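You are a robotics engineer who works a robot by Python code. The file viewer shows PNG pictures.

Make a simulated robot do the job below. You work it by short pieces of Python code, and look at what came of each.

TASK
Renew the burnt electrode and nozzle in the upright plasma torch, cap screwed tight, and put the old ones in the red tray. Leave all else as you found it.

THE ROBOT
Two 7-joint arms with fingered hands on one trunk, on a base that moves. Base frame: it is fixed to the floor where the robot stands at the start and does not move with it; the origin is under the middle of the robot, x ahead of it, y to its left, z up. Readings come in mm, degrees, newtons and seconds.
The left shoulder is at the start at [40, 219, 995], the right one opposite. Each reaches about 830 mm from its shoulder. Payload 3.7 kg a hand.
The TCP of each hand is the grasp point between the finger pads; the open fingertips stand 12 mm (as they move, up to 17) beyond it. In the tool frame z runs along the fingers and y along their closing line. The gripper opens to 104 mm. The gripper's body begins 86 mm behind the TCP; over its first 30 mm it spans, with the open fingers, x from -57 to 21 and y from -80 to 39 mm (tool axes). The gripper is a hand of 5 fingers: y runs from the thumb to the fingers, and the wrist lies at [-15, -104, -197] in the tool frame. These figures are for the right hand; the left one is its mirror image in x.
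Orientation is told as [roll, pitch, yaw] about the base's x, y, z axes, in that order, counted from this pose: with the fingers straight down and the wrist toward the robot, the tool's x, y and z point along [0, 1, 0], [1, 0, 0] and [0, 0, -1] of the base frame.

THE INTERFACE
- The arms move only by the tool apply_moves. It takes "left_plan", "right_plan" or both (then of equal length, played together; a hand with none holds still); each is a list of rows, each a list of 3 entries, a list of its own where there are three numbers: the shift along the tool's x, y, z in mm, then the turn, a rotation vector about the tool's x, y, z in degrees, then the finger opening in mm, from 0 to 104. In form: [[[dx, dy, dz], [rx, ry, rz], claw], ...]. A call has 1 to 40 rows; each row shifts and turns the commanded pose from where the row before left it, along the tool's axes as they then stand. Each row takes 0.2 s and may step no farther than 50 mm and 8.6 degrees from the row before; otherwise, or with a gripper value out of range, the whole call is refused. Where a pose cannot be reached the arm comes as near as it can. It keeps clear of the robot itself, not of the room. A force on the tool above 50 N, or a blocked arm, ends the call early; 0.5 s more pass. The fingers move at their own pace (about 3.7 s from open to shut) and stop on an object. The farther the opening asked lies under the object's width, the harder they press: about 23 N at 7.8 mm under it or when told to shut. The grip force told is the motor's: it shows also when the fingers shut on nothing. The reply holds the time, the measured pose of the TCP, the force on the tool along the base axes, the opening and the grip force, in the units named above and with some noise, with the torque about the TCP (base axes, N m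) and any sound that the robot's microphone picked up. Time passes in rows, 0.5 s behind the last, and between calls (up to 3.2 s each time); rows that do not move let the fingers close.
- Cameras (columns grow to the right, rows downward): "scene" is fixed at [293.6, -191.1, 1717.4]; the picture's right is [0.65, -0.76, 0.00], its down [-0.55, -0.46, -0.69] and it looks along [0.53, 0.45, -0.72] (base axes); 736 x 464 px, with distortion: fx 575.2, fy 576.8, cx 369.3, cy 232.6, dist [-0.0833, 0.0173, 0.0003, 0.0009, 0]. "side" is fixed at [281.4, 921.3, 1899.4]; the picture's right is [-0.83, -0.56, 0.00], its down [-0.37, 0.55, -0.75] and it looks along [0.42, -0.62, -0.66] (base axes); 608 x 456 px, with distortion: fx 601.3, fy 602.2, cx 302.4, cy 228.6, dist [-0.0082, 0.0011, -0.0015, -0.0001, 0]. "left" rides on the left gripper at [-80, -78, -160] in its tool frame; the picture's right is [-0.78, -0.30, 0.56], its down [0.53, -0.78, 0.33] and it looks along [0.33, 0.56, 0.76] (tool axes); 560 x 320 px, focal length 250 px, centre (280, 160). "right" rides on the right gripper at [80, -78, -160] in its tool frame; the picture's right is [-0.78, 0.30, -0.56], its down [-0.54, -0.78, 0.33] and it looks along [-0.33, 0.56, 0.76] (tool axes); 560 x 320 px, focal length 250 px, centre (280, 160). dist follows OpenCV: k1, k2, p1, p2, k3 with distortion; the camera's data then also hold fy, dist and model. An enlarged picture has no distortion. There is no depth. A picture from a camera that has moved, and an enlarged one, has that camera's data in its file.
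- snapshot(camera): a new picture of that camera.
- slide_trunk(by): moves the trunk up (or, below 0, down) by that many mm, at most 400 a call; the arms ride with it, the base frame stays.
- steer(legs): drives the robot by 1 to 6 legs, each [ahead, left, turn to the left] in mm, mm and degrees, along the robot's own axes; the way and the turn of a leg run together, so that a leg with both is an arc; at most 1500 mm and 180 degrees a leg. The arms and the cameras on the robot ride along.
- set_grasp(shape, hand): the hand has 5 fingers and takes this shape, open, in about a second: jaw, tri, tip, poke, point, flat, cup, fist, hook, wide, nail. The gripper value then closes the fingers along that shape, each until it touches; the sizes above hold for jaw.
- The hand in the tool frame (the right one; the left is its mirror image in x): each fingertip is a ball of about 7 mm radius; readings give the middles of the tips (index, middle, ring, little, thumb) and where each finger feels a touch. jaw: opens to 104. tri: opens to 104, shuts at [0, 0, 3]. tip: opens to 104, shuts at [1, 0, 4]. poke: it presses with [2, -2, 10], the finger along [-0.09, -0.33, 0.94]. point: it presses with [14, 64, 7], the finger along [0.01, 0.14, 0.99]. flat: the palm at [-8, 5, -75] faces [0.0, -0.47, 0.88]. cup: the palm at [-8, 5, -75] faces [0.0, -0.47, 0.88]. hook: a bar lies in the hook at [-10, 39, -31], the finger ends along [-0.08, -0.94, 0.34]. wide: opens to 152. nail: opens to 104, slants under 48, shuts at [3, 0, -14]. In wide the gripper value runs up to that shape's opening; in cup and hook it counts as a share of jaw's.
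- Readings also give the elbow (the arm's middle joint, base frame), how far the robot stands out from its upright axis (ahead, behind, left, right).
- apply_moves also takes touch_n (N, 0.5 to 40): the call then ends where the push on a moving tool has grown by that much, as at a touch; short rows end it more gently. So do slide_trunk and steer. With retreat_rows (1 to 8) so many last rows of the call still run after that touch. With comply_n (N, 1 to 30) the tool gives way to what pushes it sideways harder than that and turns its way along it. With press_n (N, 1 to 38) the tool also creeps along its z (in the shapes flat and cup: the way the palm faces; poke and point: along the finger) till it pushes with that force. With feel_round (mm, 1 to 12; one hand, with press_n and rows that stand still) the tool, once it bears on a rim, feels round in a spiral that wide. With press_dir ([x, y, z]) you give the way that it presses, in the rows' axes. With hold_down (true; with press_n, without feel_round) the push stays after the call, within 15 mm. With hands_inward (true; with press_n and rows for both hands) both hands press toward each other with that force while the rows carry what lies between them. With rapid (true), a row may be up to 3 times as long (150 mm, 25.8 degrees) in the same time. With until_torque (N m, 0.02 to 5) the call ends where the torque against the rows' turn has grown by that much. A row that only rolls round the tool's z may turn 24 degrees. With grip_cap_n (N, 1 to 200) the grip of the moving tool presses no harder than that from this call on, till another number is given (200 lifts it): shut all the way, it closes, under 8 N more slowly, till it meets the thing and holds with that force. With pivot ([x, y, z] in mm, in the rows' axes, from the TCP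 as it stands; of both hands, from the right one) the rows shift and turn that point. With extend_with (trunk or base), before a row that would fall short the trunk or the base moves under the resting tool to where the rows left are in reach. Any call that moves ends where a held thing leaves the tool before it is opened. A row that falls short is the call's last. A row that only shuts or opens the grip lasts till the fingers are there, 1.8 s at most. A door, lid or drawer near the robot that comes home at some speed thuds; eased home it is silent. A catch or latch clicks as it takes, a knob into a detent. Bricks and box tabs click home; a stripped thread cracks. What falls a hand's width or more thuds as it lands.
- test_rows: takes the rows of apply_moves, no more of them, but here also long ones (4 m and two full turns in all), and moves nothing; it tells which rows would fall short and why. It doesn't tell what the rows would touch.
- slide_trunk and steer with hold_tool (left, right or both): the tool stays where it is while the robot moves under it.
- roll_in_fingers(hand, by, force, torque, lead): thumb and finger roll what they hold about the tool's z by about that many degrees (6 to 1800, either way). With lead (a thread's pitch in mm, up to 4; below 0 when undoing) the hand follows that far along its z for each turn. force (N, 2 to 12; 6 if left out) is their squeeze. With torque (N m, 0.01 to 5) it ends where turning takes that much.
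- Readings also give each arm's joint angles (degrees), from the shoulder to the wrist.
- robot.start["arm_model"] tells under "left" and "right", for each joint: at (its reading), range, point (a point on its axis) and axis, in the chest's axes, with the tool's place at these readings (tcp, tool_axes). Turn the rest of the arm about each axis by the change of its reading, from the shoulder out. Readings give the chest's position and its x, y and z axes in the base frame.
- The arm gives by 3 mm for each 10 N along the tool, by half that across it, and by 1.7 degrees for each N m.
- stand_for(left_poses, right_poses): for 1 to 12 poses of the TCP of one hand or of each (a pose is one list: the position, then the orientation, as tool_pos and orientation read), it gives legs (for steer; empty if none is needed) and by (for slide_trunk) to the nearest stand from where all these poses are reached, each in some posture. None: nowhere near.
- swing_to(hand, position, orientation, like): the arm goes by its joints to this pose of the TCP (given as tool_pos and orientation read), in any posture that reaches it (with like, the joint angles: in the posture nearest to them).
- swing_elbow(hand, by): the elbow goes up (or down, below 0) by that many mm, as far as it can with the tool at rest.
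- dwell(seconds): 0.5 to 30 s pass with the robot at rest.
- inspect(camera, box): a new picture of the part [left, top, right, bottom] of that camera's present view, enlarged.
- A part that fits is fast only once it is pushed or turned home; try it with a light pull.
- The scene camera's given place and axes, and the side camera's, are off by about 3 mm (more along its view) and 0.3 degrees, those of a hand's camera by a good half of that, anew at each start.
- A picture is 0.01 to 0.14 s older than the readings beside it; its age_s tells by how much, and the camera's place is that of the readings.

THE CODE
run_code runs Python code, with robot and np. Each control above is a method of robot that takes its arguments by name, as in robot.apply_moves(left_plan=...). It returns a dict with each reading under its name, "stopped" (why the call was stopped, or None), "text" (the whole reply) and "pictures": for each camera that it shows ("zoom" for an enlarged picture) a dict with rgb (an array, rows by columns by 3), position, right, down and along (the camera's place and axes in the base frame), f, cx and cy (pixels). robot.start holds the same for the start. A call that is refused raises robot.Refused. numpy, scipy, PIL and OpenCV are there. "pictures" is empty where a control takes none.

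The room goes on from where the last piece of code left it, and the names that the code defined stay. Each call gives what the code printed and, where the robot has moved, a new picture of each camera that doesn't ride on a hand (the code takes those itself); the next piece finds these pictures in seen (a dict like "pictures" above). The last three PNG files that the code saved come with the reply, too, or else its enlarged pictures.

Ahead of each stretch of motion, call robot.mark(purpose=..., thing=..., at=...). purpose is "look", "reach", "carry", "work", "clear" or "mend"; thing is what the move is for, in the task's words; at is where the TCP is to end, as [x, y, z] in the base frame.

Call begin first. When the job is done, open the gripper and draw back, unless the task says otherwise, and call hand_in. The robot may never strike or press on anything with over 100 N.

Request:
begin()

```text
The code runs in /workdir/runs/start0.
time: 0.0
left_tool_pos: [533.9, 282.5, 1125.5]
left_orientation: [0.1, 0.2, 0.0]
left_wrist_force: [-1.3, 1.2, -0.4]
left_torque: [0.0, -0.01, 0.0]
left_finger_gap: 103.6
left_grip_force: 0.1
left_shape: jaw
left_fingertips: [[-4.9, 57.4, 3.0], [10.7, 59.2, 3.5], [27.7, 60.5, -0.3], [42.9, 57.0, -18.1], [0.2, -59.4, 2.2]]
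left_joint angles: [105.1, 34.6, -42.3, 72.6, 59.8, -115.3, 23.4]
left_elbow: [297.7, 389.6, 1078.8]
right_tool_pos: [477.5, -118.4, 1155.8]
right_orientation: [-0.1, 0.1, -0.1]
right_wrist_force: [-1.1, -0.4, -0.2]
right_torque: [0.01, 0.01, -0.01]
right_finger_gap: 103.8
right_grip_force: 0.1
right_shape: jaw
right_fingertips: [[6.2, 58.1, 3.5], [-11.3, 59.0, 4.2], [-27.2, 59.4, 0.9], [-43.2, 57.5, -19.1], [-0.9, -58.8, 1.1]]
right_joint angles: [118.7, 23.2, -59.1, 79.3, 76.2, -115.3, 50.8]
right_elbow: [299.5, -330.4, 1147.3]
trunk travel left (down, up): [-231.0, 240.0]
robot x, y, heading: [1.8, 1.0, -0.2]
stands out: [611.0, 425.0, 466.0, 407.0]
chest position: [2.3, 1.3, 994.6]
chest axes: [[1.0, 0.0, -0.0019], [0.0, 1.0, -0.0006], [0.0019, 0.0006, 1.0]]
at 0 s; pictures: scene, side
```

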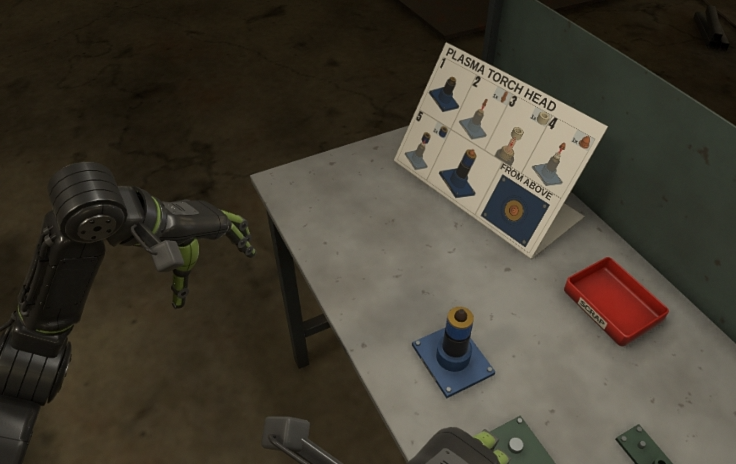

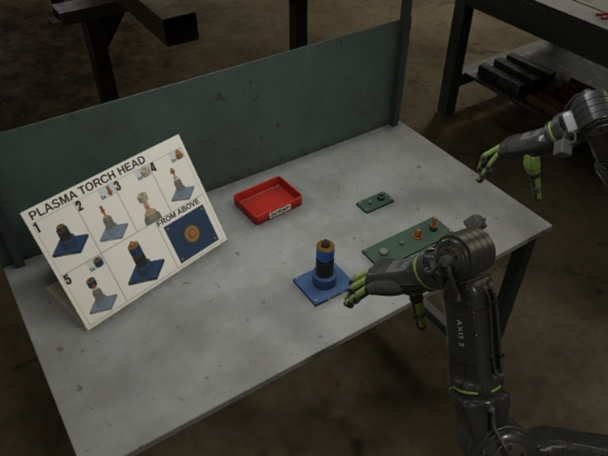

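```python
from PIL import Image
import cv2
def sv(p,name):
    Image.fromarray(np.asarray(p['rgb']).astype(np.uint8)).save(name)
def zoom(cam,box,name):
    r=robot.inspect(camera=cam,box=box); p=r['pictures']['zoom']; sv(p,name); return p
z1=zoom('scene',[385,30,615,265],'a.png')
z2=zoom('scene',[400,290,520,410],'b.png')
z3=zoom('side',[340,175,470,275],'c.png')
print({k:v for k,v in z1.items() if k!='rgb'}, z1['rgb'].shape)
print(robot.start.keys()); print(robot.start['arm_model'])
```

```text
{'position': array([ 293.6, -191.1, 1717.4]), 'right': array([ 0.646 , -0.7633,  0.    ]), 'down': array([-0.549 , -0.4646, -0.6948]), 'along': array([ 0.5303,  0.4488, -0.7192]), 'f': 1104.7, 'cx': 111.1, 'cy': 397.8, 'age_s': 0.075} (461, 736, 3)
dict_keys(['stopped', 'text', 'time', 'left_tool_pos', 'left_orientation', 'left_wrist_force', 'left_torque', 'left_finger_gap', 'left_grip_force', 'left_shape', 'left_fingertips', 'left_joint angles', 'left_elbow', 'right_tool_pos', 'right_orientation', 'right_wrist_force', 'right_torque', 'right_finger_gap', 'right_grip_force', 'right_shape', 'right_fingertips', 'right_joint angles', 'right_elbow', 'trunk travel left (down, up)', 'robot x, y, heading', 'stands out', 'chest position', 'chest axes', 'pictures', 'arm_model'])
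{'left': {'at': [105.15, 34.6, -42.32, 72.6, 59.76, -115.28, 23.42], 'range': [[-66.0, 170.0], [-23.0, 147.0], [-147.0, 147.0], [2.0, 144.0], [-164.0, 164.0], [-115.0, 115.0], [-172.0, 172.0]], 'point': [[38.2, 150.0, 0.8], [38.2, 218.5, 0.8], [113.7, 272.5, 21.4], [293.6, 387.5, 85.9], [345.5, 367.9, 164.0], [425.9, 296.3, 331.5], [459.1, 296.4, 287.6]], 'axis': [[0.0, -1.0, -0.0006], [-0.2631, -0.0006, 0.9648], [-0.7942, -0.5677, -0.2169], [0.5822, -0.6083, -0.5395], [-0.4038, 0.3596, -0.8412], [-0.3165, -0.9176, -0.2404], [-0.6038, -0.0006, 0.7972]], 'slides': [False, False, False, False, False, False, False], 'tcp': [530.8, 281.5, 134.5], 'tool_axes': [[-0.0004, 1.0, 0.0005], [1.0, 0.0004, 0.0024], [0.0024, 0.0005, -1.0]]}, 'right': {'at': [118.7, 23.25, -59.06, 79.27, 76.24, -115.26, 50.84], 'range': [[-66.0, 170.0], [-23.0, 147.0], [-147.0, 147.0], [2.0, 144.0], [-164.0, 164.0], [-115.0, 115.0], [-172.0, 172.0]], 'point': [[38.2, -151.3, 0.6], [38.2, -219.8, 0.5], [114.8, -257.4, 42.6], [294.5, -329.3, 153.2], [328.7, -274.4, 223.8], [368.1, -134.9, 360.4], [401.3, -134.9, 316.5]], 'axis': [[0.0, -1.0, -0.0006], [0.4819, 0.0006, -0.8762], [0.8051, -0.395, 0.4425], [-0.5911, -0.4728, 0.6535], [0.198, 0.7004, 0.6858], [0.6188, -0.6319, 0.4667], [0.603, 0.0014, -0.7977]], 'slides': [False, False, False, False, False, False, False], 'tcp': [472.9, -119.6, 163.3], 'tool_axes': [[-0.0005, 1.0, 0.0014], [1.0, 0.0005, 0.0015], [0.0015, 0.0014, -1.0]]}}
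at 0 s; pictures: a.png, b.png, c.png
```

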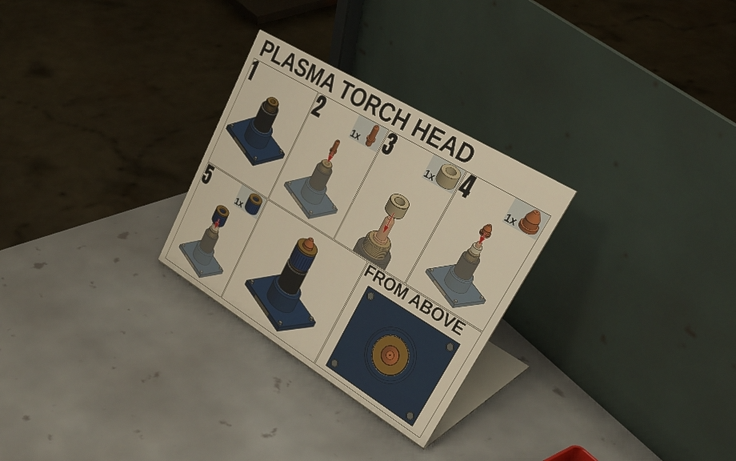

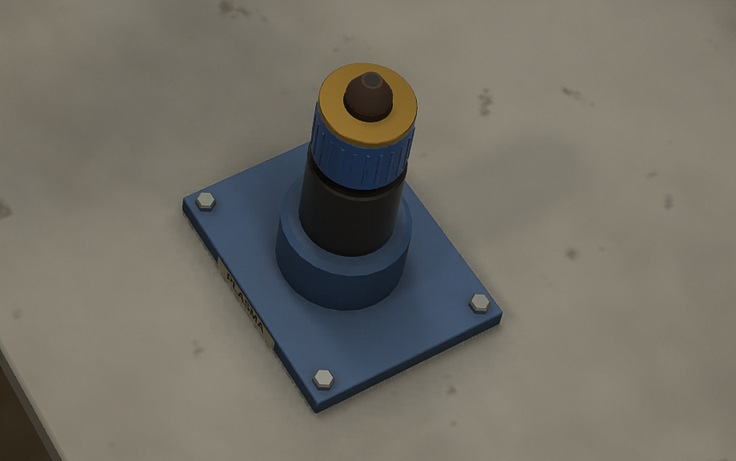

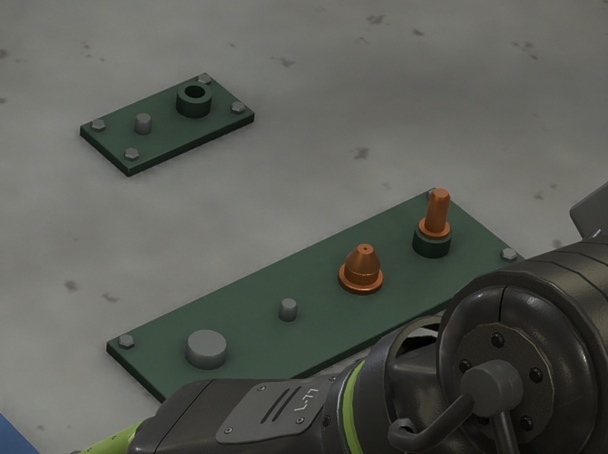

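```python
z=zoom('scene',[425,65,515,145],'a.png')
z=zoom('scene',[490,100,605,190],'b.png')
z=zoom('side',[20,140,230,330],'c.png')
```

```text
at 0 s; pictures: a.png, b.png, c.png
```

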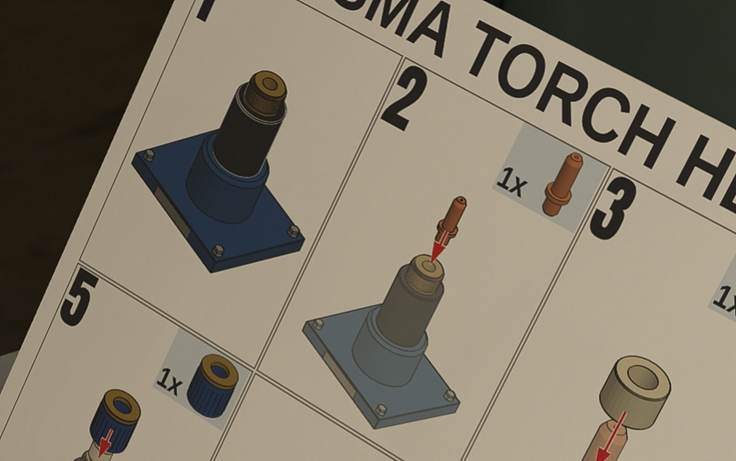

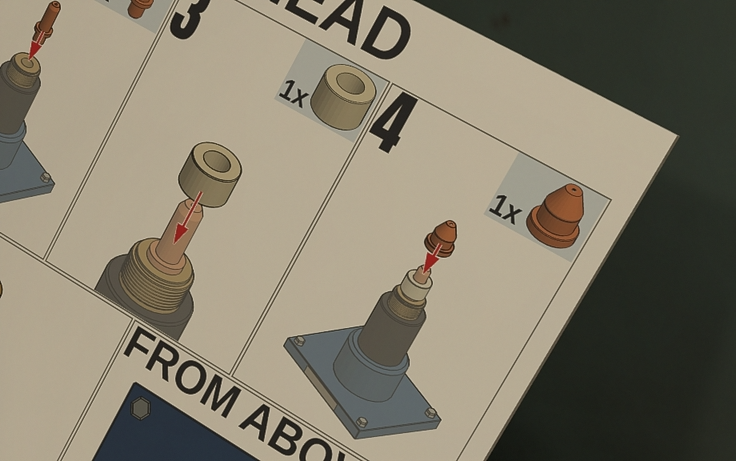

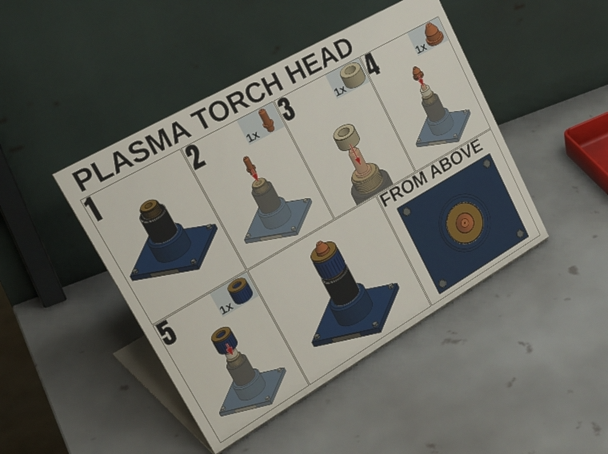

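```python
zs=zoom('side',[285,230,365,310],'a.png')
pl=robot.snapshot(camera='left')['pictures']['left']; sv(pl,'b.png')
pr=robot.snapshot(camera='right')['pictures']['right']; sv(pr,'c.png')
print({k:v for k,v in pr.items() if k!='rgb'})
```

```text
{'position': array([ 401.9,  -38.1, 1316. ]), 'right': array([ 0.297 , -0.7767,  0.5554]), 'down': array([-0.7773, -0.5345, -0.3318]), 'along': array([ 0.5546, -0.3331, -0.7625]), 'f': 250.0, 'cx': 280.0, 'cy': 160.0, 'age_s': 0.055}
at 0 s; pictures: a.png, b.png, c.png
```

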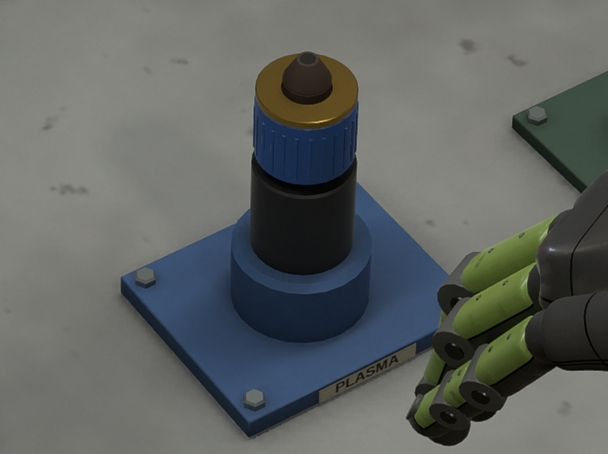

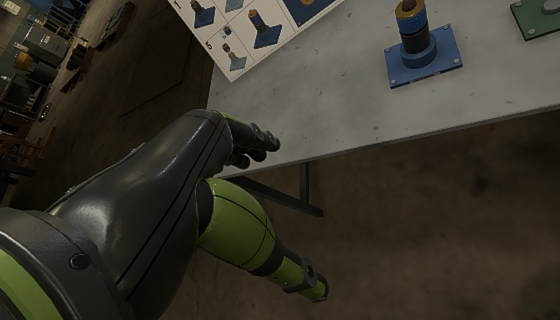

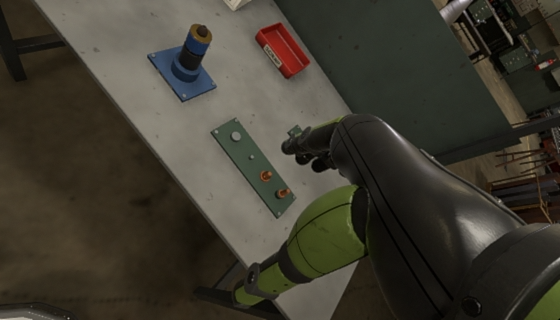

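```python
def ray(p,u,v):
    if 'dist' in p:
        K=np.array([[p['f'],0,p['cx']],[0,p.get('fy',p['f']),p['cy']],[0,0,1]])
        x,y=cv2.undistortPoints(np.array([[[u,v]]],float),K,np.array(p['dist'],float))[0,0]
    else:
        x=(u-p['cx'])/p['f']; y=(v-p['cy'])/p['f']
    d=np.array(p['along'])+x*np.array(p['right'])+y*np.array(p['down'])
    return np.array(p['position'],float), d/np.linalg.norm(d)
def proj(p,X):
    d=np.asarray(X,float)-p['position']; z=d@p['along']; x=d@p['right']/z; y=d@p['down']/z
    if 'dist' in p:
        k1,k2,p1,p2,k3=p['dist']; r2=x*x+y*y; s=1+k1*r2+k2*r2*r2
        x,y=x*s+2*p1*x*y+p2*(r2+2*x*x), y*s+p1*(r2+2*y*y)+2*p2*x*y
    return np.stack([p['cx']+p['f']*x,p['cy']+p.get('fy',p['f'])*y],-1)
def tri(*obs):
    A=np.zeros((3,3));b=np.zeros(3);R=[ray(*o) for o in obs]
    for o,d in R:
        M=np.eye(3)-np.outer(d,d);A+=M;b+=M@o
    X=np.linalg.solve(A,b)
    return X.round(1),[round(float(np.linalg.norm(np.cross(X-o,d))),2) for o,d in R]
def onz(p,u,v,z):
    o,d=ray(p,u,v); return (o+d*(z-o[2])/d[2]).round(1)
print('tip',tri((z2,372,79),(zs,308,58)))
print('captop',tri((z2,368,104),(zs,306.5,89)))
print('bolt -x+y',tri((z2,205.5,200),(zs,254,397)))
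for q in [(z2,323.5,378),(z2,480,301),(zs,146,274),(z2,205.5,200),(zs,254,397)]: print(onz(*q,855))
print({k:v for k,v in robot.start['pictures']['scene'].items() if k!='rgb'})
zr1=zoom('right',[135,15,235,110],'a.png')
zr2=zoom('right',[200,110,320,225],'b.png')
z4=zoom('scene',[470,380,690,464],'c.png')
```

```text
tip (array([809.1,  51.6, 964.6]), [1.98, 1.98])
captop (array([809.4,  51.3, 946.8]), [1.8, 1.8])
bolt -x+y (array([790.6, 115.7, 830.9]), [1.71, 1.71])
[739.3  13.5 855. ]
[815.9 -18.3 855. ]
[852.7 102.5 855. ]
[779.  107.5 855. ]
[777.3 134.6 855. ]
{'position': array([ 293.6, -191.1, 1717.4]), 'right': array([ 0.646 , -0.7633,  0.    ]), 'down': array([-0.549 , -0.4646, -0.6948]), 'along': array([ 0.5303,  0.4488, -0.7192]), 'f': 575.2, 'cx': 369.3, 'cy': 232.6, 'fy': 576.8, 'dist': array([-0.0833,  0.0173,  0.0003,  0.0009,  0.    ]), 'model': 'radial', 'age_s': 0.075}
at 0 s; pictures: a.png, b.png, c.png
```

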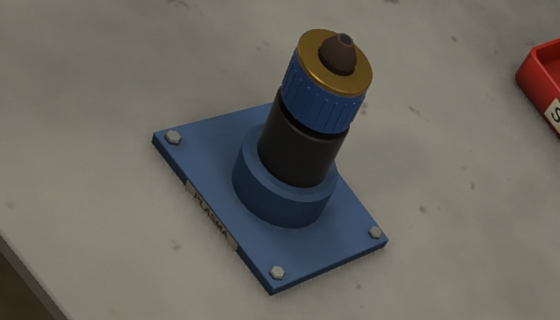

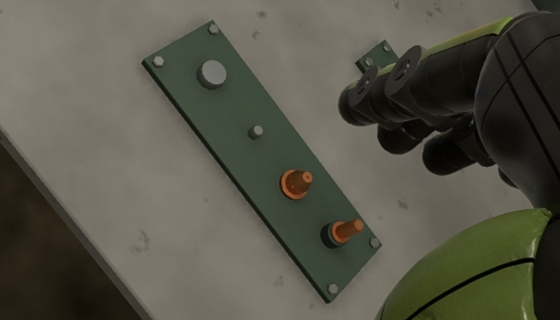

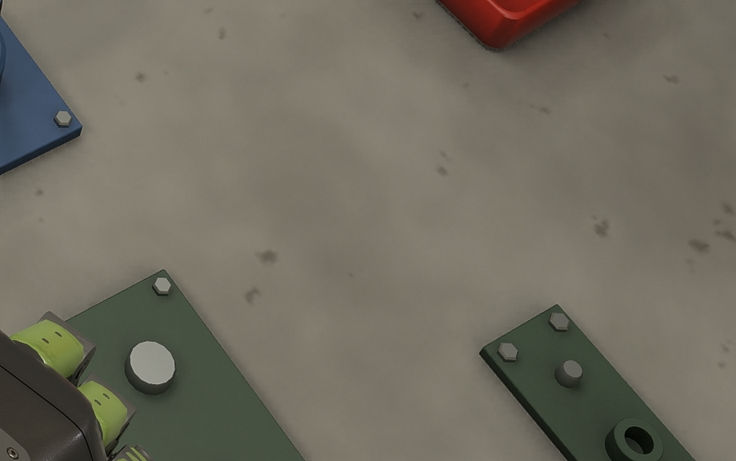

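```python
zl1=zoom('left',[375,0,475,95],'a.png')
P={}
P['tip']=[(z2,372,79),(zs,308,58),(zr1,345.5,39)]
P['bA']=[(z2,205.5,200),(zs,254,397),(zr1,173.5,136)]
P['bB']=[(z2,323.5,378),(zr1,277.5,272)]
P['bC']=[(z2,480,301),(zr1,375.5,231.5)]
P['g1']=[(z3,126.5,340.5),(zr2,213.5,28.5),(z4,162.5,285)]
P['g3']=[(z3,509.5,253.5),(zr2,333,288)]
P['bigpeg']=[(z3,206.5,343.5),(zr2,213,74),(z4,152,362)]
P['smallpeg']=[(z3,289,303),(zr2,258,130.5)]
P['noz']=[(z3,366,248.5),(zr2,307.5,177)]
P['ele']=[(z3,441,193.5),(zr2,358.5,225)]
P['s1']=[(z3,98,123.5),(z4,559.5,321)]
P['s2']=[(z3,132,153),(z4,508,351.5)]
P['speg']=[(z3,143.5,117),(z4,571.5,369)]
P['ssock']=[(z3,194.5,91.5),(z4,638,440)]
for k,v in P.items(): print(k,tri(*v))
for p,w in((z2,98),(zs,102)):
    d=(np.array([809,51,947])-p['position'])@p['along']; print(w*d/p['f'], d/p['f'])
zt1=zoom('scene',[555,250,680,355],'b.png')
zt2=zoom('side',[225,165,315,235],'c.png')
```

```text
tip (array([809.8,  50.5, 964.8]), [1.59, 2.87, 2.24])
bA (array([791.4, 115. , 830.9]), [1.26, 2.41, 1.65])
bB (array([749.6,  17.7, 833.9]), [0.86, 0.86])
bC (array([828.8, -14.9, 832.3]), [1.28, 1.28])
g1 (array([ 780.6, -104.4,  826.5]), [2.4, 1.52, 1.83])
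g3 (array([ 631.1, -301.7,  820. ]), [0.54, 0.54])
bigpeg (array([ 738.4, -121.8,  831.9]), [1.38, 1.82, 2.47])
smallpeg (array([ 715.6, -179.8,  829.8]), [0.85, 0.85])
noz (array([ 694.3, -231.7,  844.6]), [1.1, 1.1])
ele (array([ 673.7, -284.8,  858.7]), [0.89, 0.89])
s1 (array([ 893.4, -266.2,  825. ]), [2.37, 2.37])
s2 (array([ 861.4, -252.8,  825.1]), [2.21, 2.21])
speg (array([ 868.9, -279.8,  831.9]), [2.01, 2.01])
ssock (array([ 853.7, -317.2,  834.4]), [2.09, 2.09])
42.18153880535247 0.43042386536073945
41.55057919714435 0.40735861957984665
at 0 s; pictures: a.png, b.png, c.png
```

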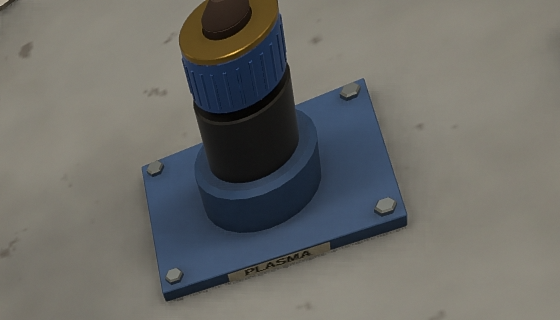

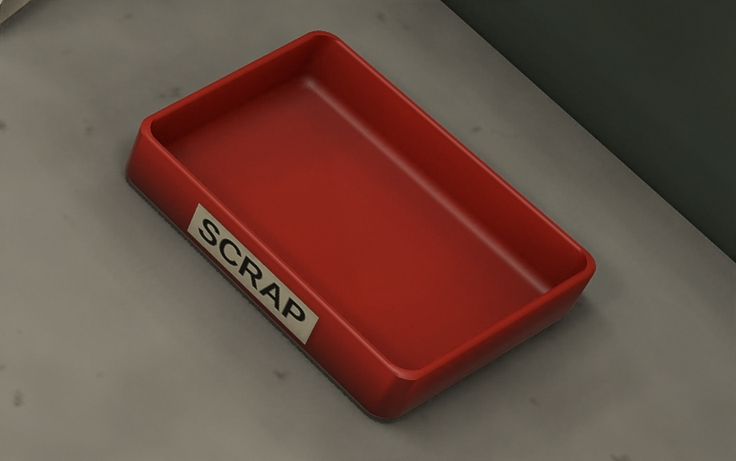

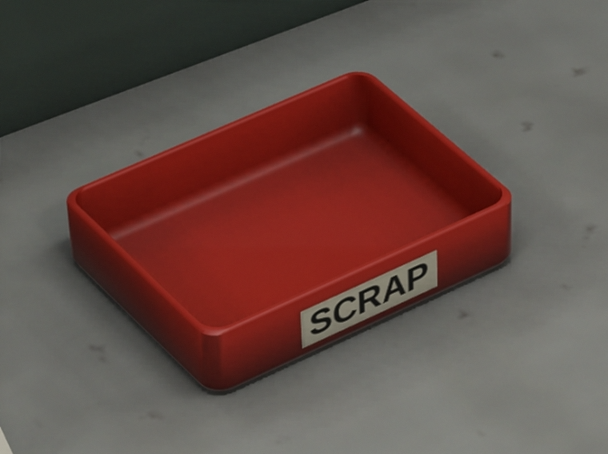

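```python
P['t1']=[(zt1,147,123),(zt2,212,332)];P['t2']=[(zt1,322,34),(zt2,72,196)];P['t3']=[(zt1,592,264),(zt2,360,73)];P['t4']=[(zt1,405,375),(zt2,507,196)]
P['bA'].append((zl1,175,274.5));P['bB'].append((zl1,386,205));P['bC'].append((zl1,349.5,89.5));P['bD']=[(zs,146,274),(zl1,155,167)]
for k in ['t1','t2','t3','t4','bA','bB','bC','bD']: print(k,tri(*P[k]))
S0=robot.start['pictures']['scene'];D0=robot.start['pictures']['side']
print(tri((S0,251,175),(D0,91,483)))
for q in [(S0,251,175),(S0,400,445),(D0,552,226),(D0,170,444),(D0,397,123),(D0,5,267)]: print(onz(*q,817))
a=zoom('scene',[455,80,535,145],'a.png')
zn=zoom('side',[400,205,460,250],'b.png')
zn2=zoom('right',[245,160,305,205],'c.png')
print(zn['f'],zn2['f'])
```

```text
t1 (array([1082.6,  -30. ,  851.9]), [4.7, 4.7])
t2 (array([1186.8,  -67.8,  851.6]), [3.64, 3.64])
t3 (array([1138.3, -212.5,  849. ]), [3.84, 3.84])
t4 (array([1031.5, -173.9,  850.2]), [2.87, 2.87])
bA (array([790.3, 113.5, 831.7]), [2.37, 2.99, 1.59, 4.02])
bB (array([746.2,  16.9, 837.8]), [1.81, 0.28, 1.68])
bC (array([824.5, -15.8, 836.5]), [2.4, 0.52, 1.95])
bD (array([871.5,  76.4, 823.7]), [1.73, 1.73])
(array([907.3, 711.8, 814.8]), [11.85, 11.85])
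[920.  714.5 817. ]
[625.7  25.  817. ]
[ 409.3 -479.   817. ]
[826.2 575.6 817. ]
[1004.3 -711.6  817. ]
[1507.8  457.6  817. ]
6073.4 1777.6
at 0 s; pictures: a.png, b.png, c.png
```

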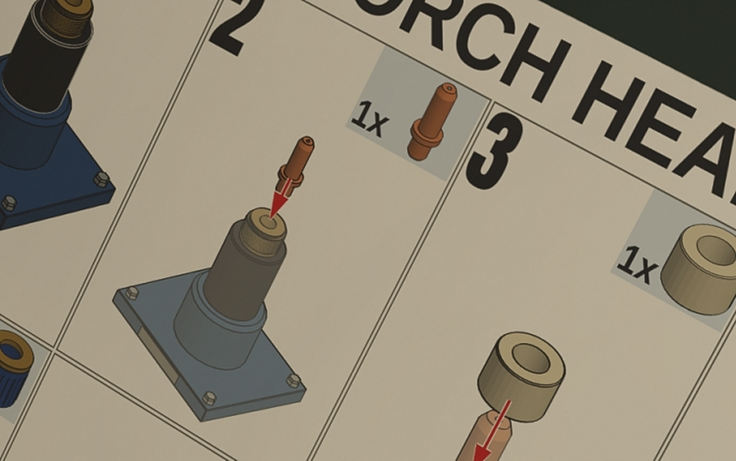

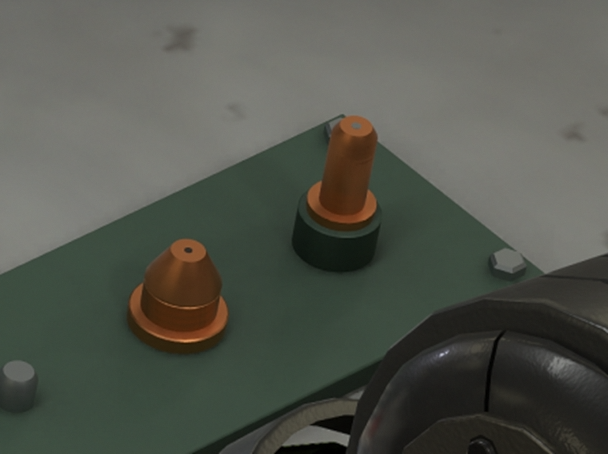

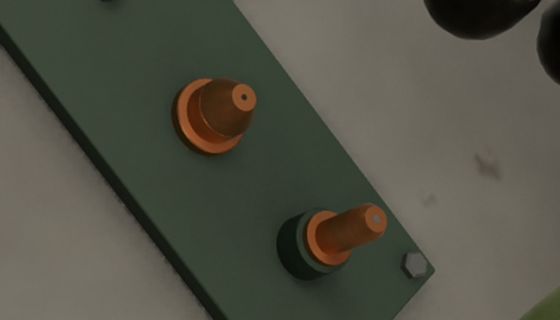

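```python
from scipy.spatial.transform import Rotation as Rot
from scipy.optimize import least_squares
R0=np.array([[0,1,0],[1,0,0],[0,0,-1.]]).T
def o2R(o): return Rot.from_euler('xyz',o,degrees=True).as_matrix()@R0
def R2o(R): return Rot.from_matrix(R@R0.T).as_euler('xyz',degrees=True)
AM=robot.start['arm_model']
def fk(h,q,pts=False):
    m=AM[h];R=np.eye(3);t=np.zeros(3);PP=[]
    for i in range(7):
        a=np.array(m['axis'][i]);a/=np.linalg.norm(a);p=np.array(m['point'][i])
        PP.append(R@p+t)
        Ri=Rot.from_rotvec(a*np.radians(q[i]-m['at'][i])).as_matrix()
        t=t+R@(p-Ri@p);R=R@Ri
    out=(R@np.array(m['tcp'])+t, R@np.array(m['tool_axes']).T)
    return out+(PP,) if pts else out
def ik(h,p,R,q0=None):
    m=AM[h];lo,hi=np.array(m['range']).T;lo=lo+3;hi=hi-3
    q0=np.clip(m['at'] if q0 is None else q0,lo+.1,hi-.1)
    def f(q):
        a,b=fk(h,q);return np.r_[a-p,np.degrees(Rot.from_matrix(b@R.T).as_rotvec())*3,(q-q0)*0.003]
    s=least_squares(f,q0,bounds=(lo,hi),max_nfev=40);return s.x,np.linalg.norm(s.fun[:6])
TH=-23.0
Rt=Rot.from_euler('z',TH,degrees=True).as_matrix()
W=dict(torch=[810,50.5,935],ring=[715.6,-179.8,830],noz=[694.3,-231.7,832],ele=[673.7,-284.8,850],tray=[1095,-115,850],big=[738,-122,850])
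T={k:Rt.T@np.array(v) for k,v in W.items()};print({k:v.round() for k,v in T.items()})
import time;t0=time.time()
for (u,v,z) in [(250,330,1150),(300,330,1150),(300,330,1230),(350,400,1150),(300,400,1200)]:
    c=np.array([u,v,z]);print(c)
    for h,k in (('left','torch'),('right','torch'),('right','tray'),('right','ele')):
        ok=[];q=None
        for y in range(-150,151,30):
            q,e=ik(h,T[k]-c,o2R([0,0,y]))
            if e<2: ok.append(y)
        print('  ',h,k,ok)
print(time.time()-t0)
print(robot.stand_for(left_poses=[W['torch']+[0,0,-60]],right_poses=[W[k]+[0,0,0] for k in ('torch','ring','ele','tray')])['text'])
```

```text
{'torch': array([726., 363., 935.]), 'ring': array([729., 114., 830.]), 'noz': array([730.,  58., 832.]), 'ele': array([731.,   1., 850.]), 'tray': array([1053.,  322.,  850.]), 'big': array([727., 176., 850.])}
[ 250  330 1150]
   left torch [-150, -120, -90, -60, -30, 0, 30, 60, 90, 120]
   right torch [-90, -60, -30, 0, 30, 60, 90, 120, 150]
   right tray []
   right ele [-120, -90, -60, -30, 0, 30, 60, 90, 120, 150]
[ 300  330 1150]
   left torch [-150, -120, -90, -60, -30, 0, 30, 60, 90]
   right torch [-90, -60, -30, 0, 30, 60, 90, 120, 150]
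   right tray []
   right ele [-120, -90, -60, -30, 0, 30, 60, 90, 120, 150]
[ 300  330 1230]
   left torch [-150, -120, -90, -60, -30, 0, 30, 60]
   right torch [-60, -30, 0, 30, 60, 90, 120, 150]
   right tray []
   right ele [-120, -90, -60, -30, 0, 30, 60, 90, 120, 150]
[ 350  400 1150]
   left torch [-150, -120, -90, -60, -30, 0, 30, 60, 90]
   right torch [-90, -60, -30, 0, 30, 60, 90, 120, 150]
   right tray [-30, 0, 30]
   right ele [-120, -90, -60, -30, 0, 30, 60, 90, 120, 150]
[ 300  400 1200]
   left torch [-150, -120, -90, -60, -30, 0, 30, 60, 90]
   right torch [-60, -30, 0, 30, 60, 90, 120, 150]
   right tray []
   right ele [-120, -90, -60, -30, 0, 30, 60, 90, 120, 150]
8.633338689804077
legs: [[525.0, 225.0, 0.0]]
by: -100.0
at 0 s; pictures: scene, side
```

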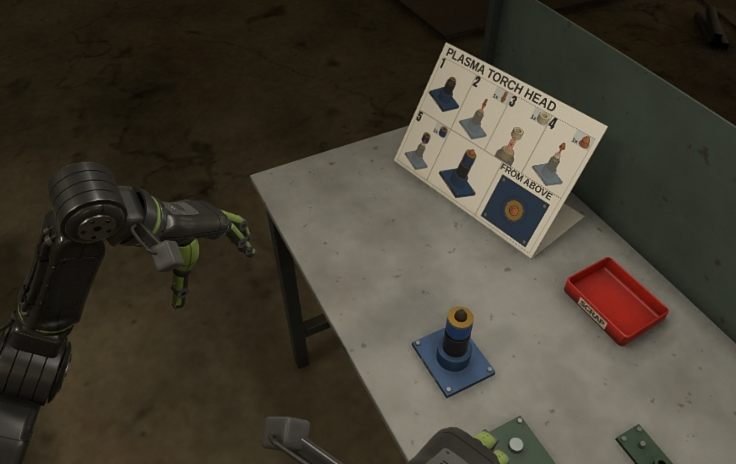

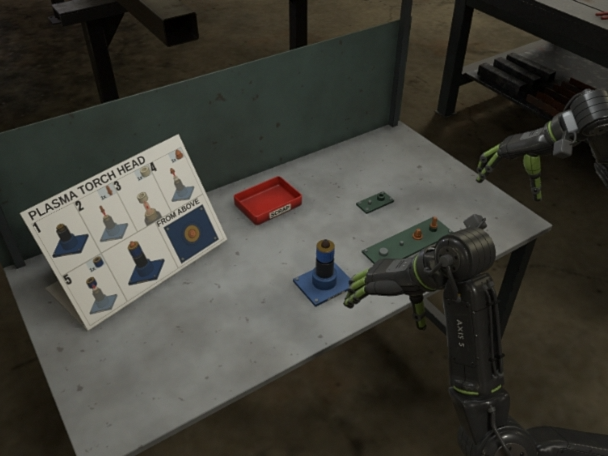

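```python
for nm,a_,b_ in [('bl',(395,160),(89,331)),('br',(531,257),(227,239)),('tl',(446,42),(20,211)),('tr',(607,125),(180,134))]:
    X,e=tri((S0,*a_),(D0,*b_));print(nm,(Rt.T@X).round(),e)
last=robot.start
def pose(h,r=None):
    r=r or last; return np.array(r[h+'_tool_pos'],float),o2R(r[h+'_orientation'])
def rows_from(p,R,poses):
    rows=[]
    for (p2,R2,c) in poses:
        rows.append([(R.T@(p2-p)).round(3).tolist(),np.degrees(Rot.from_matrix(R.T@R2).as_rotvec()).round(3).tolist(),round(float(c),1)]);p,R=p2,R2
    return rows
def test(h,poses):
    p,R=pose(h);return robot.test_rows(**{h+'_plan':rows_from(p,R,poses)})['text']
for c in [(290,370,995),(290,370,1095),(290,370,1160)]:
    off=np.array([2,1,995])-np.array(c);print(c)
    L=[(T['torch']+off+[0,0,80],o2R([0,0,-60]),80),(T['torch']+off+[0,0,50],o2R([0,0,-130]),80)]+[(T['torch']+off,o2R([0,0,y]),80) for y in range(-130,91,20)]
    print(test('left',L))
    Rr=[(T['torch']+off+[0,0,80],o2R([0,0,30]),80),(T['torch']+off,o2R([0,0,30]),80),(np.array([1045,310,930])+off,o2R([0,-25,10]),80),(np.array([1045,310,840])+off,o2R([0,-25,10]),80),(T['ring']+off,o2R([0,0,30]),80),(T['ele']+off,o2R([0,0,30]),80)]
    print(test('right',Rr))
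```

```text
bl [895. 898. 823.] [6.19, 6.19]
br [997. 491. 825.] [4.63, 4.63]
tl [1038.  933. 1090.] [2.63, 2.63]
tr [1136.  525. 1089.] [6.11, 6.11]
(290, 370, 995)
left hand would fall short: row 13, 14 (row 13: the arm would meet the other arm; short by 0.0 mm and 6.0 degrees; the last pose is in reach with the trunk moved by 50.0 mm; with extend_with the robot looks for a place from which the rows are in reach)
left fingertips at the last pose, as now bent (base frame): [[445.0, 51.0, 933.0], [428.0, 52.0, 932.0], [411.0, 53.0, 936.0], [395.0, 50.0, 955.0], [439.0, -66.0, 935.0]]
every row is in reach
right fingertips at the last pose, as now bent (base frame): [[490.0, -333.0, 847.0], [499.0, -347.0, 846.0], [508.0, -362.0, 850.0], [513.0, -376.0, 869.0], [392.0, -397.0, 847.0]]
(290, 370, 1095)
every row is in reach
left fingertips at the last pose, as now bent (base frame): [[445.0, 51.0, 833.0], [428.0, 52.0, 832.0], [411.0, 53.0, 836.0], [396.0, 50.0, 855.0], [439.0, -66.0, 835.0]]
every row is in reach
right fingertips at the last pose, as now bent (base frame): [[490.0, -333.0, 747.0], [499.0, -347.0, 746.0], [508.0, -362.0, 750.0], [514.0, -376.0, 769.0], [392.0, -397.0, 747.0]]
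(290, 370, 1160)
every row is in reach
left fingertips at the last pose, as now bent (base frame): [[445.0, 51.0, 768.0], [428.0, 52.0, 767.0], [411.0, 53.0, 771.0], [396.0, 50.0, 790.0], [439.0, -66.0, 770.0]]
every row is in reach
right fingertips at the last pose, as now bent (base frame): [[490.0, -333.0, 682.0], [499.0, -347.0, 681.0], [508.0, -362.0, 685.0], [514.0, -376.0, 704.0], [392.0, -397.0, 682.0]]
at 0 s; pictures: scene, side
```

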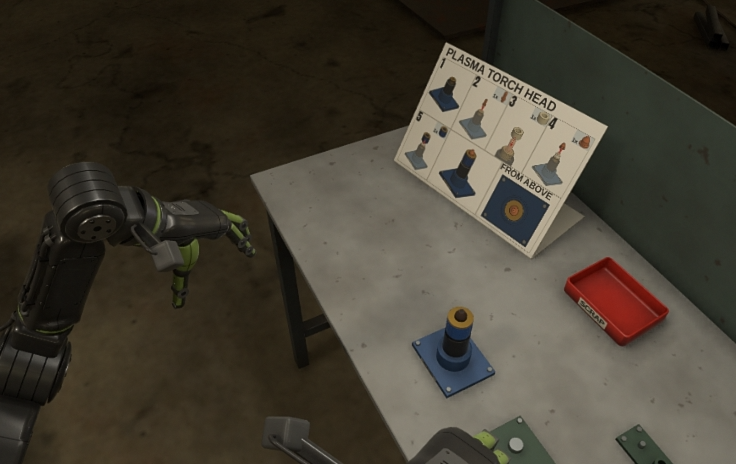

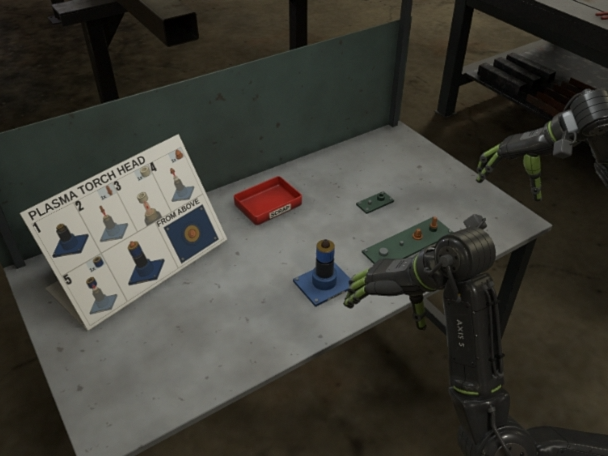

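```python
def show(r,hs=('left','right')):
    global last; last=r
    print('t',r['time'],'stopped:',r['stopped'])
    for h in hs:
        p,R=pose(h,r)
        print(h,'T',(Rt.T@p).round(1),R2o(Rt.T@R).round(1),'F',(Rt.T@np.array(r[h+'_wrist_force'])).round(1),'M',(Rt.T@np.array(r[h+'_torque'])).round(2),'gap',r[h+'_finger_gap'],'grip',r[h+'_grip_force'])
    std=['tool_pos','orientation','wrist_force','torque','finger_gap','grip_force','shape','fingertips','joint angles','elbow']
    for l in r['text'].split('\n'):
        k=l.split(':')[0]
        if k in [h+'_'+s for h in('left','right') for s in std]+['time','trunk travel left (down, up)','robot x, y, heading','stands out','chest position','chest axes']: continue
        print('  >',l)
robot.mark(purpose='reach',thing='plasma torch cap',at=[1013,278,1125])
show(robot.slide_trunk(by=100,hold_tool='both'))
show(robot.steer(legs=[[359,305,-23]]))
print(last['text'])
```

```text
t 2.2 stopped: None
left T [ 381.6  470.6 1124.3] [ 0.   0.2 23. ] F [-0.7 -0.1  0.1] M [-0.04  0.02  0.03] gap 103.6 grip 0.1
right T [ 485.8   77.9 1154.3] [-0.1  0.2 22.9] F [ 0.  -0.1 -0.3] M [ 0.   -0.01  0.03] gap 103.8 grip 0.0
t 5.1 stopped: None
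left T [ 825.3  649.6 1127.5] [-0.1 -0.1 -0.1] F [ 0.1 -0.8 -0.6] M [ 0.01  0.01 -0.01] gap 103.6 grip 0.1
right T [ 767.6  248.4 1155.8] [0.1 0.  0. ] F [-0.6 -0.3  0.5] M [ 0.04 -0.01  0.01] gap 103.8 grip 0.1
time: 5.1
left_tool_pos: [1013.5, 275.5, 1127.5]
left_orientation: [-0.1, -0.1, -23.1]
left_wrist_force: [-0.2, -0.8, -0.6]
left_torque: [0.01, 0.01, -0.01]
left_finger_gap: 103.6
left_grip_force: 0.1
left_shape: jaw
left_fingertips: [[-4.9, 57.4, 3.0], [10.7, 59.2, 3.5], [27.7, 60.5, -0.3], [42.9, 57.0, -18.1], [0.2, -59.4, 2.2]]
left_joint angles: [89.1, 42.6, -40.2, 90.4, 61.4, -109.7, 30.7]
left_elbow: [841.1, 504.6, 1104.5]
right_tool_pos: [803.6, -71.3, 1155.8]
right_orientation: [0.1, 0.0, -23.0]
right_wrist_force: [-0.7, 0.0, 0.5]
right_torque: [0.03, -0.02, 0.01]
right_finger_gap: 103.8
right_grip_force: 0.1
right_shape: jaw
right_fingertips: [[6.2, 58.1, 3.5], [-11.3, 59.0, 4.2], [-27.2, 59.4, 0.9], [-43.2, 57.5, -19.1], [-0.9, -58.8, 1.1]]
right_joint angles: [107.0, 30.6, -60.4, 98.4, 74.8, -110.6, 60.6]
right_elbow: [551.5, -230.8, 1180.7]
trunk travel left (down, up): [-329.0, 142.0]
robot x, y, heading: [416.1, 219.5, -23.0]
stands out: [609.0, 385.0, 503.0, 441.0]
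chest position: [414.4, 224.1, 1091.8]
chest axes: [[0.9202, -0.3915, -0.0006], [0.3915, 0.9202, 0.0003], [0.0005, -0.0005, 1.0]]
at 5 s; pictures: scene, side
```

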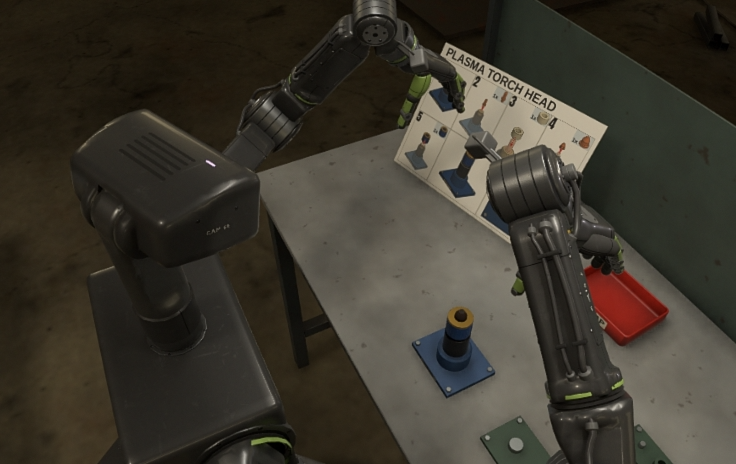

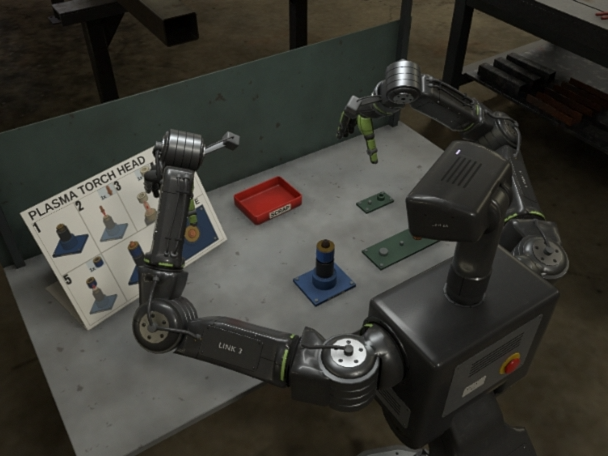

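```python
robot.mark(purpose='reach',thing='cap',at=[810,50,932])
show(robot.set_grasp(shape='tri',hand='left'))
print(last['left_fingertips'])
pl=robot.snapshot(camera='left')['pictures']['left']; sv(pl,'b.png')
pr=robot.snapshot(camera='right')['pictures']['right']; sv(pr,'c.png')
```

```text
t 6.0 stopped: None
left T [ 829.   650.9 1125. ] [-0.2  0.   0. ] F [-0.6  0.1 -1.1] M [ 0.01 -0.01 -0.04] gap 102.0 grip 0.0
right T [ 769.6  248.7 1155.2] [0.  0.2 0. ] F [ 0.8  0.4 -0.2] M [ 0.03 -0.01  0.01] gap 103.8 grip 0.1
[[-9.4, 57.9, 3.3], [8.6, 58.3, 3.8], [26.0, -7.6, -52.8], [35.8, -9.2, -56.8], [0.2, -59.4, 2.2]]
at 6 s; pictures: scene, side, b.png, c.png
```

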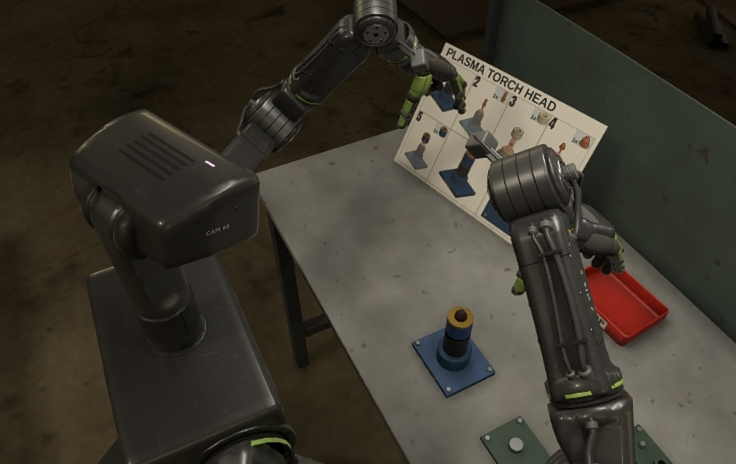

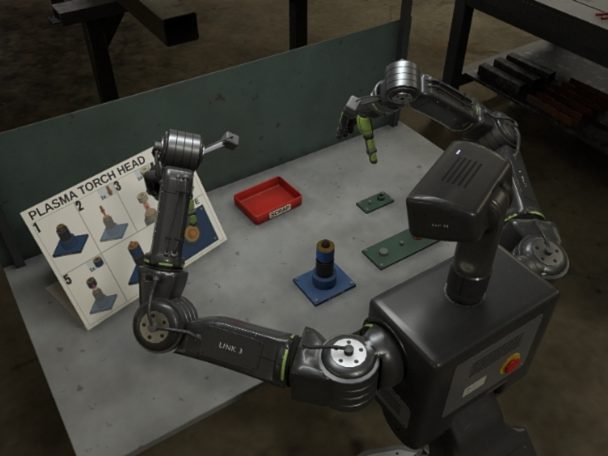

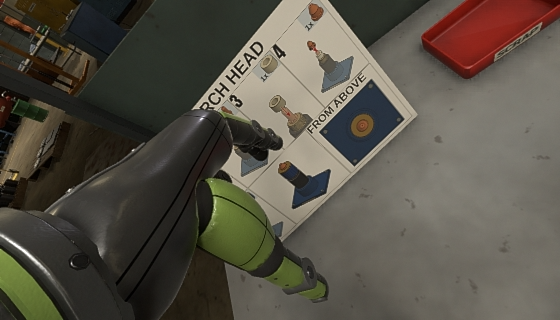

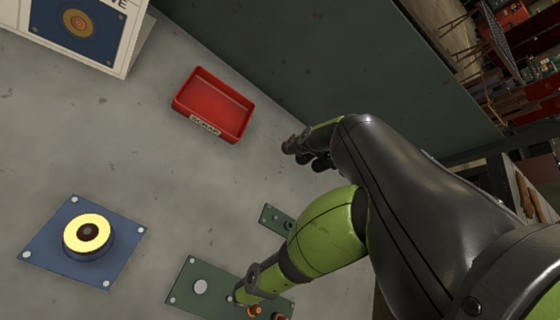

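```python
for i in range(5):
    r=robot.snapshot(camera='right');p=r['pictures']['right'];print(p['position'],p['along'],r.get('time'))
print(r['text'],r.keys())
zr3=zoom('right',[10,188,155,295],'a.png')
zl2=zoom('left',[240,50,320,145],'b.png')
zr4=zoom('right',[160,195,310,320],'c.png')
```

```text
[ 767.4   32.8 1314.1] [ 0.3784 -0.5243 -0.7628] None
[ 767.4   32.8 1314.1] [ 0.3784 -0.5243 -0.7628] None
[ 767.4   32.8 1314.1] [ 0.3784 -0.5243 -0.7628] None
[ 767.4   32.8 1314.1] [ 0.3784 -0.5243 -0.7628] None
[ 767.4   32.8 1314.1] [ 0.3784 -0.5243 -0.7628] None
taken dict_keys(['stopped', 'text', 'taken', 'pictures'])
at 6 s; pictures: a.png, b.png, c.png
```

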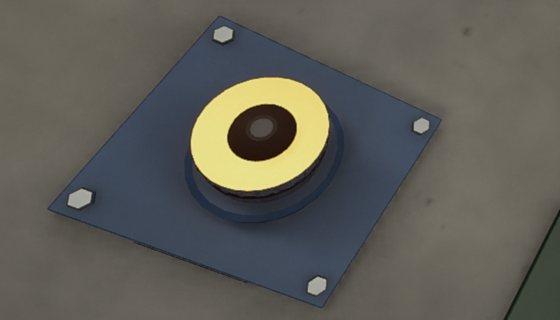

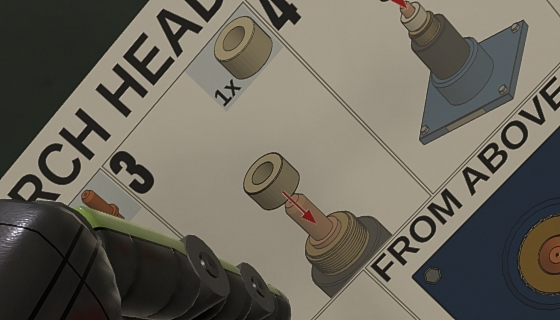

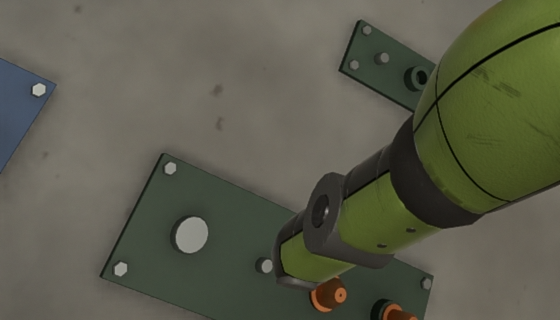

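```python
for p in (z1,z2,z4,zt1,S0): p['cam']='scene'
for p in (z3,zs,zt2,zn,D0): p['cam']='side'
for p in (zr1,zr2,zn2,zr3,zr4): p['cam']='right'
for p in (zl1,zl2): p['cam']='left'
def zoom(cam,box,name=None):
    r=robot.inspect(camera=cam,box=[int(round(b)) for b in box]); p=r['pictures']['zoom']; p['cam']=cam
    if name: sv(p,name)
    return p
P['tip'].append((zr3,261.5,127.5));P['bA'].append((zr3,80,198.5));P['bB'].append((zr3,317,286));P['bC'].append((zr3,421,125.5));P['bD'].append((zr3,223,34.5))
P['g1'].append((zr4,170.5,167.5));P['g2']=[(zr4,121,269.5),(zr2,158.5,61.5)];P['bigpeg'].append((zr4,191.5,234.5));P['smallpeg'].append((zr4,266.5,266.5));P['noz']=[(zr4,340,295),(zn,188.5,250),(zn2,244,97)]
P['ele']=[(zn,356.5,126),(zn2,376,218.5)];P['g4']=[(zr2,376,243),(zr4,427,283.5)]
P['s1'].append((zr4,367,30));P['s2'].append((zr4,355,65));P['speg'].append((zr4,385,58))
CE={c:np.zeros(6) for c in ('scene','side','left','right')}
def fix(p,ce=None):
    e=(ce or CE)[p['cam']];A=np.array([p['right'],p['down'],p['along']],float).T
    U,_,V=np.linalg.svd(A);A=U@V
    q=dict(p);q['position']=Rt.T@(np.array(p['position'])+A@e[:3]);B=Rt.T@A@Rot.from_rotvec(np.radians(e[3:])).as_matrix()
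    q['right'],q['down'],q['along']=B.T;return q
def BA(skip=('t1','t2','t3','t4')):
    names=[k for k in P if k not in skip];cams=list(CE)
    keys=sorted({(o[0]['cam'],)+tuple(o[0]['position']) for k in names for o in P[k] if o[0]['cam'] in('left','right')})
    X0=np.array([tri(*[(fix(o[0]),o[1],o[2]) for o in P[k]])[0] for k in names])
    sig={'scene':[2,2,4,.25,.25,.25],'side':[2,2,4,.25,.25,.25],'left':[1.2,1.2,2,.15,.15,.15],'right':[1.2,1.2,2,.15,.15,.15]}
    def f(x,det=False):
        ce={c:x[6*i:6*i+6] for i,c in enumerate(cams)};X=dict(zip(names,x[24:24+3*len(names)].reshape(-1,3)));dp=dict(zip(keys,x[24+3*len(names):].reshape(-1,6)))
        res=[ce[c]/sig[c] for c in cams]+[d/[.3,.3,.3,.06,.06,.06] for d in dp.values()];cache={};out={}
        for k in names:
            for (p,u,v) in P[k]:
                if id(p) not in cache:
                    kk=(p['cam'],)+tuple(p['position']);cache[id(p)]=fix(p,{p['cam']:ce[p['cam']]+dp.get(kk,0)})
                e=proj(cache[id(p)],X[k])-[u,v];res.append(e/0.8);out.setdefault(k,[]).append(round(float(np.linalg.norm(e)),1))
        for g in (['bA','bB','bC','bD'],['g1','g2','g3','g4','s1','s2']):
            zz=np.array([X[k][2] for k in g]);res.append((zz-zz.mean())/0.1)
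        res.append((np.mean([X[k][:2] for k in ['bA','bB','bC','bD']],0)-X['tip'][:2])/0.4)
        return (ce,X,out) if det else np.concatenate(res)
    s=least_squares(f,np.r_[np.concatenate([CE[c] for c in cams]),X0.ravel(),np.zeros(6*len(keys))],loss='soft_l1',f_scale=2)
    ce,X,out=f(s.x,True);CE.update(ce);sd=np.sqrt(np.diag(np.linalg.inv(s.jac.T@s.jac)))
    for c in cams: print(c,ce[c].round(2))
    for i,k in enumerate(names): print(k,X[k].round(1),sd[24+3*i:27+3*i].round(1),out[k])
    return X
XB=BA()
print('captop',tri((fix(z2),368,104),(fix(zs),306.5,89),(fix(zr3),261,133)))
for k in ('t1','t2','t3','t4'): print(k,tri(*[(fix(o[0]),o[1],o[2]) for o in P[k]]))
def circ(c,r,n=(0,0,1),N=72):
    n=np.array(n,float);n/=np.linalg.norm(n);a=np.cross([0,1,0],n);a/=np.linalg.norm(a);b=np.cross(n,a)
    t=np.linspace(0,2*np.pi,N,endpoint=False);return np.array(c)+r*(np.outer(np.cos(t),a)+np.outer(np.sin(t),b))
def over(p,circles,name,s=2,gain=1.3):
    q=fix(p);im=cv2.resize(np.clip(np.asarray(p['rgb'],float)*gain,0,255).astype(np.uint8),None,fx=s,fy=s,interpolation=cv2.INTER_CUBIC)
    for c in circles:
        for uv in proj(q,circ(*c)): cv2.circle(im,(int(round(uv[0]*s*16)),int(round(uv[1]*s*16))),12,(0,255,0),-1,cv2.LINE_AA,4)
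    Image.fromarray(im).save(name)
tx,ty,tz=XB['tip']
C=[([tx,ty,tz-18],21),([tx,ty,tz-54],21),([tx,ty,tz],4.5),([tx,ty,tz-11],10)]
over(z2,C,'a.png');over(zs,C,'b.png')
```

```text
scene [ 0.76  1.23  3.58 -0.14 -0.03  0.12]
side [ 0.09 -1.    1.72  0.14  0.16  0.04]
left [-0.88  0.37 -0.7  -0.01 -0.06 -0.  ]
right [-0.21 -0.26  0.56  0.03  0.04 -0.29]
tip [722.1 359.2 968.4] [1.2 1.1 1.6] [0.5, 0.4, 0.4, 0.3]
bA [680.3 410.7 835.5] [1.3 1.2 1.8] [0.3, 0.4, 0.6, 1.1, 0.0]
bB [680.3 307.  835.5] [1.2 1.1 1.8] [0.2, 0.1, 0.2, 0.3]
bC [764.3 307.5 835.4] [1.3 1.2 1.8] [0.5, 0.5, 0.5, 0.3]
g1 [754.6 206.4 832.9] [1.3 1.1 1.9] [0.5, 0.5, 0.1, 0.4]
g3 [691.3 -27.5 832.9] [1.4 1.3 1.9] [0.5, 0.6]
bigpeg [722.6 174.6 839.3] [1.3 1.1 1.9] [0.4, 1.9, 0.5, 0.1]
smallpeg [722.3 114.9 840.5] [1.3 1.2 2. ] [0.5, 0.7, 0.6]
noz [722.9  59.6 855.3] [1.3 1.1 1.9] [1.0, 0.0, 0.4]
ele [723.2   4.5 872. ] [1.4 1.1 2. ] [0.4, 0.5]
s1 [919.6 101.7 832.9] [1.6 1.3 1.9] [0.2, 0.3, 0.5]
s2 [885.3 101.5 832.9] [1.5 1.2 1.9] [0.2, 0.0, 0.3]
speg [902.3  79.8 839.9] [1.6 1.3 2.1] [0.7, 0.2, 0.5]
ssock [902.8  39.9 842.6] [1.7 1.3 2.2] [0.2, 0.2]
bD [763.9 410.7 835.5] [1.4 1.2 1.8] [0.4, 0.1, 0.2]
g2 [690.4 205.9 832.9] [1.3 1.2 1.9] [0.2, 0.2]
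g4 [755.3 -28.  832.9] [1.4 1.4 1.9] [0.7, 0.6]
captop (array([721.9, 359.4, 951.2]), [0.56, 0.22, 0.63])
t1 (array([1003.3,  390.5,  856.6]), [1.74, 1.74])
t2 (array([1113. ,  396.3,  856.3]), [0.31, 0.31])
t3 (array([1123.6,  245.3,  855. ]), [0.57, 0.57])
t4 (array([1011.1,  239.2,  856.3]), [0.02, 0.02])
at 6 s; pictures: a.png, b.png
```

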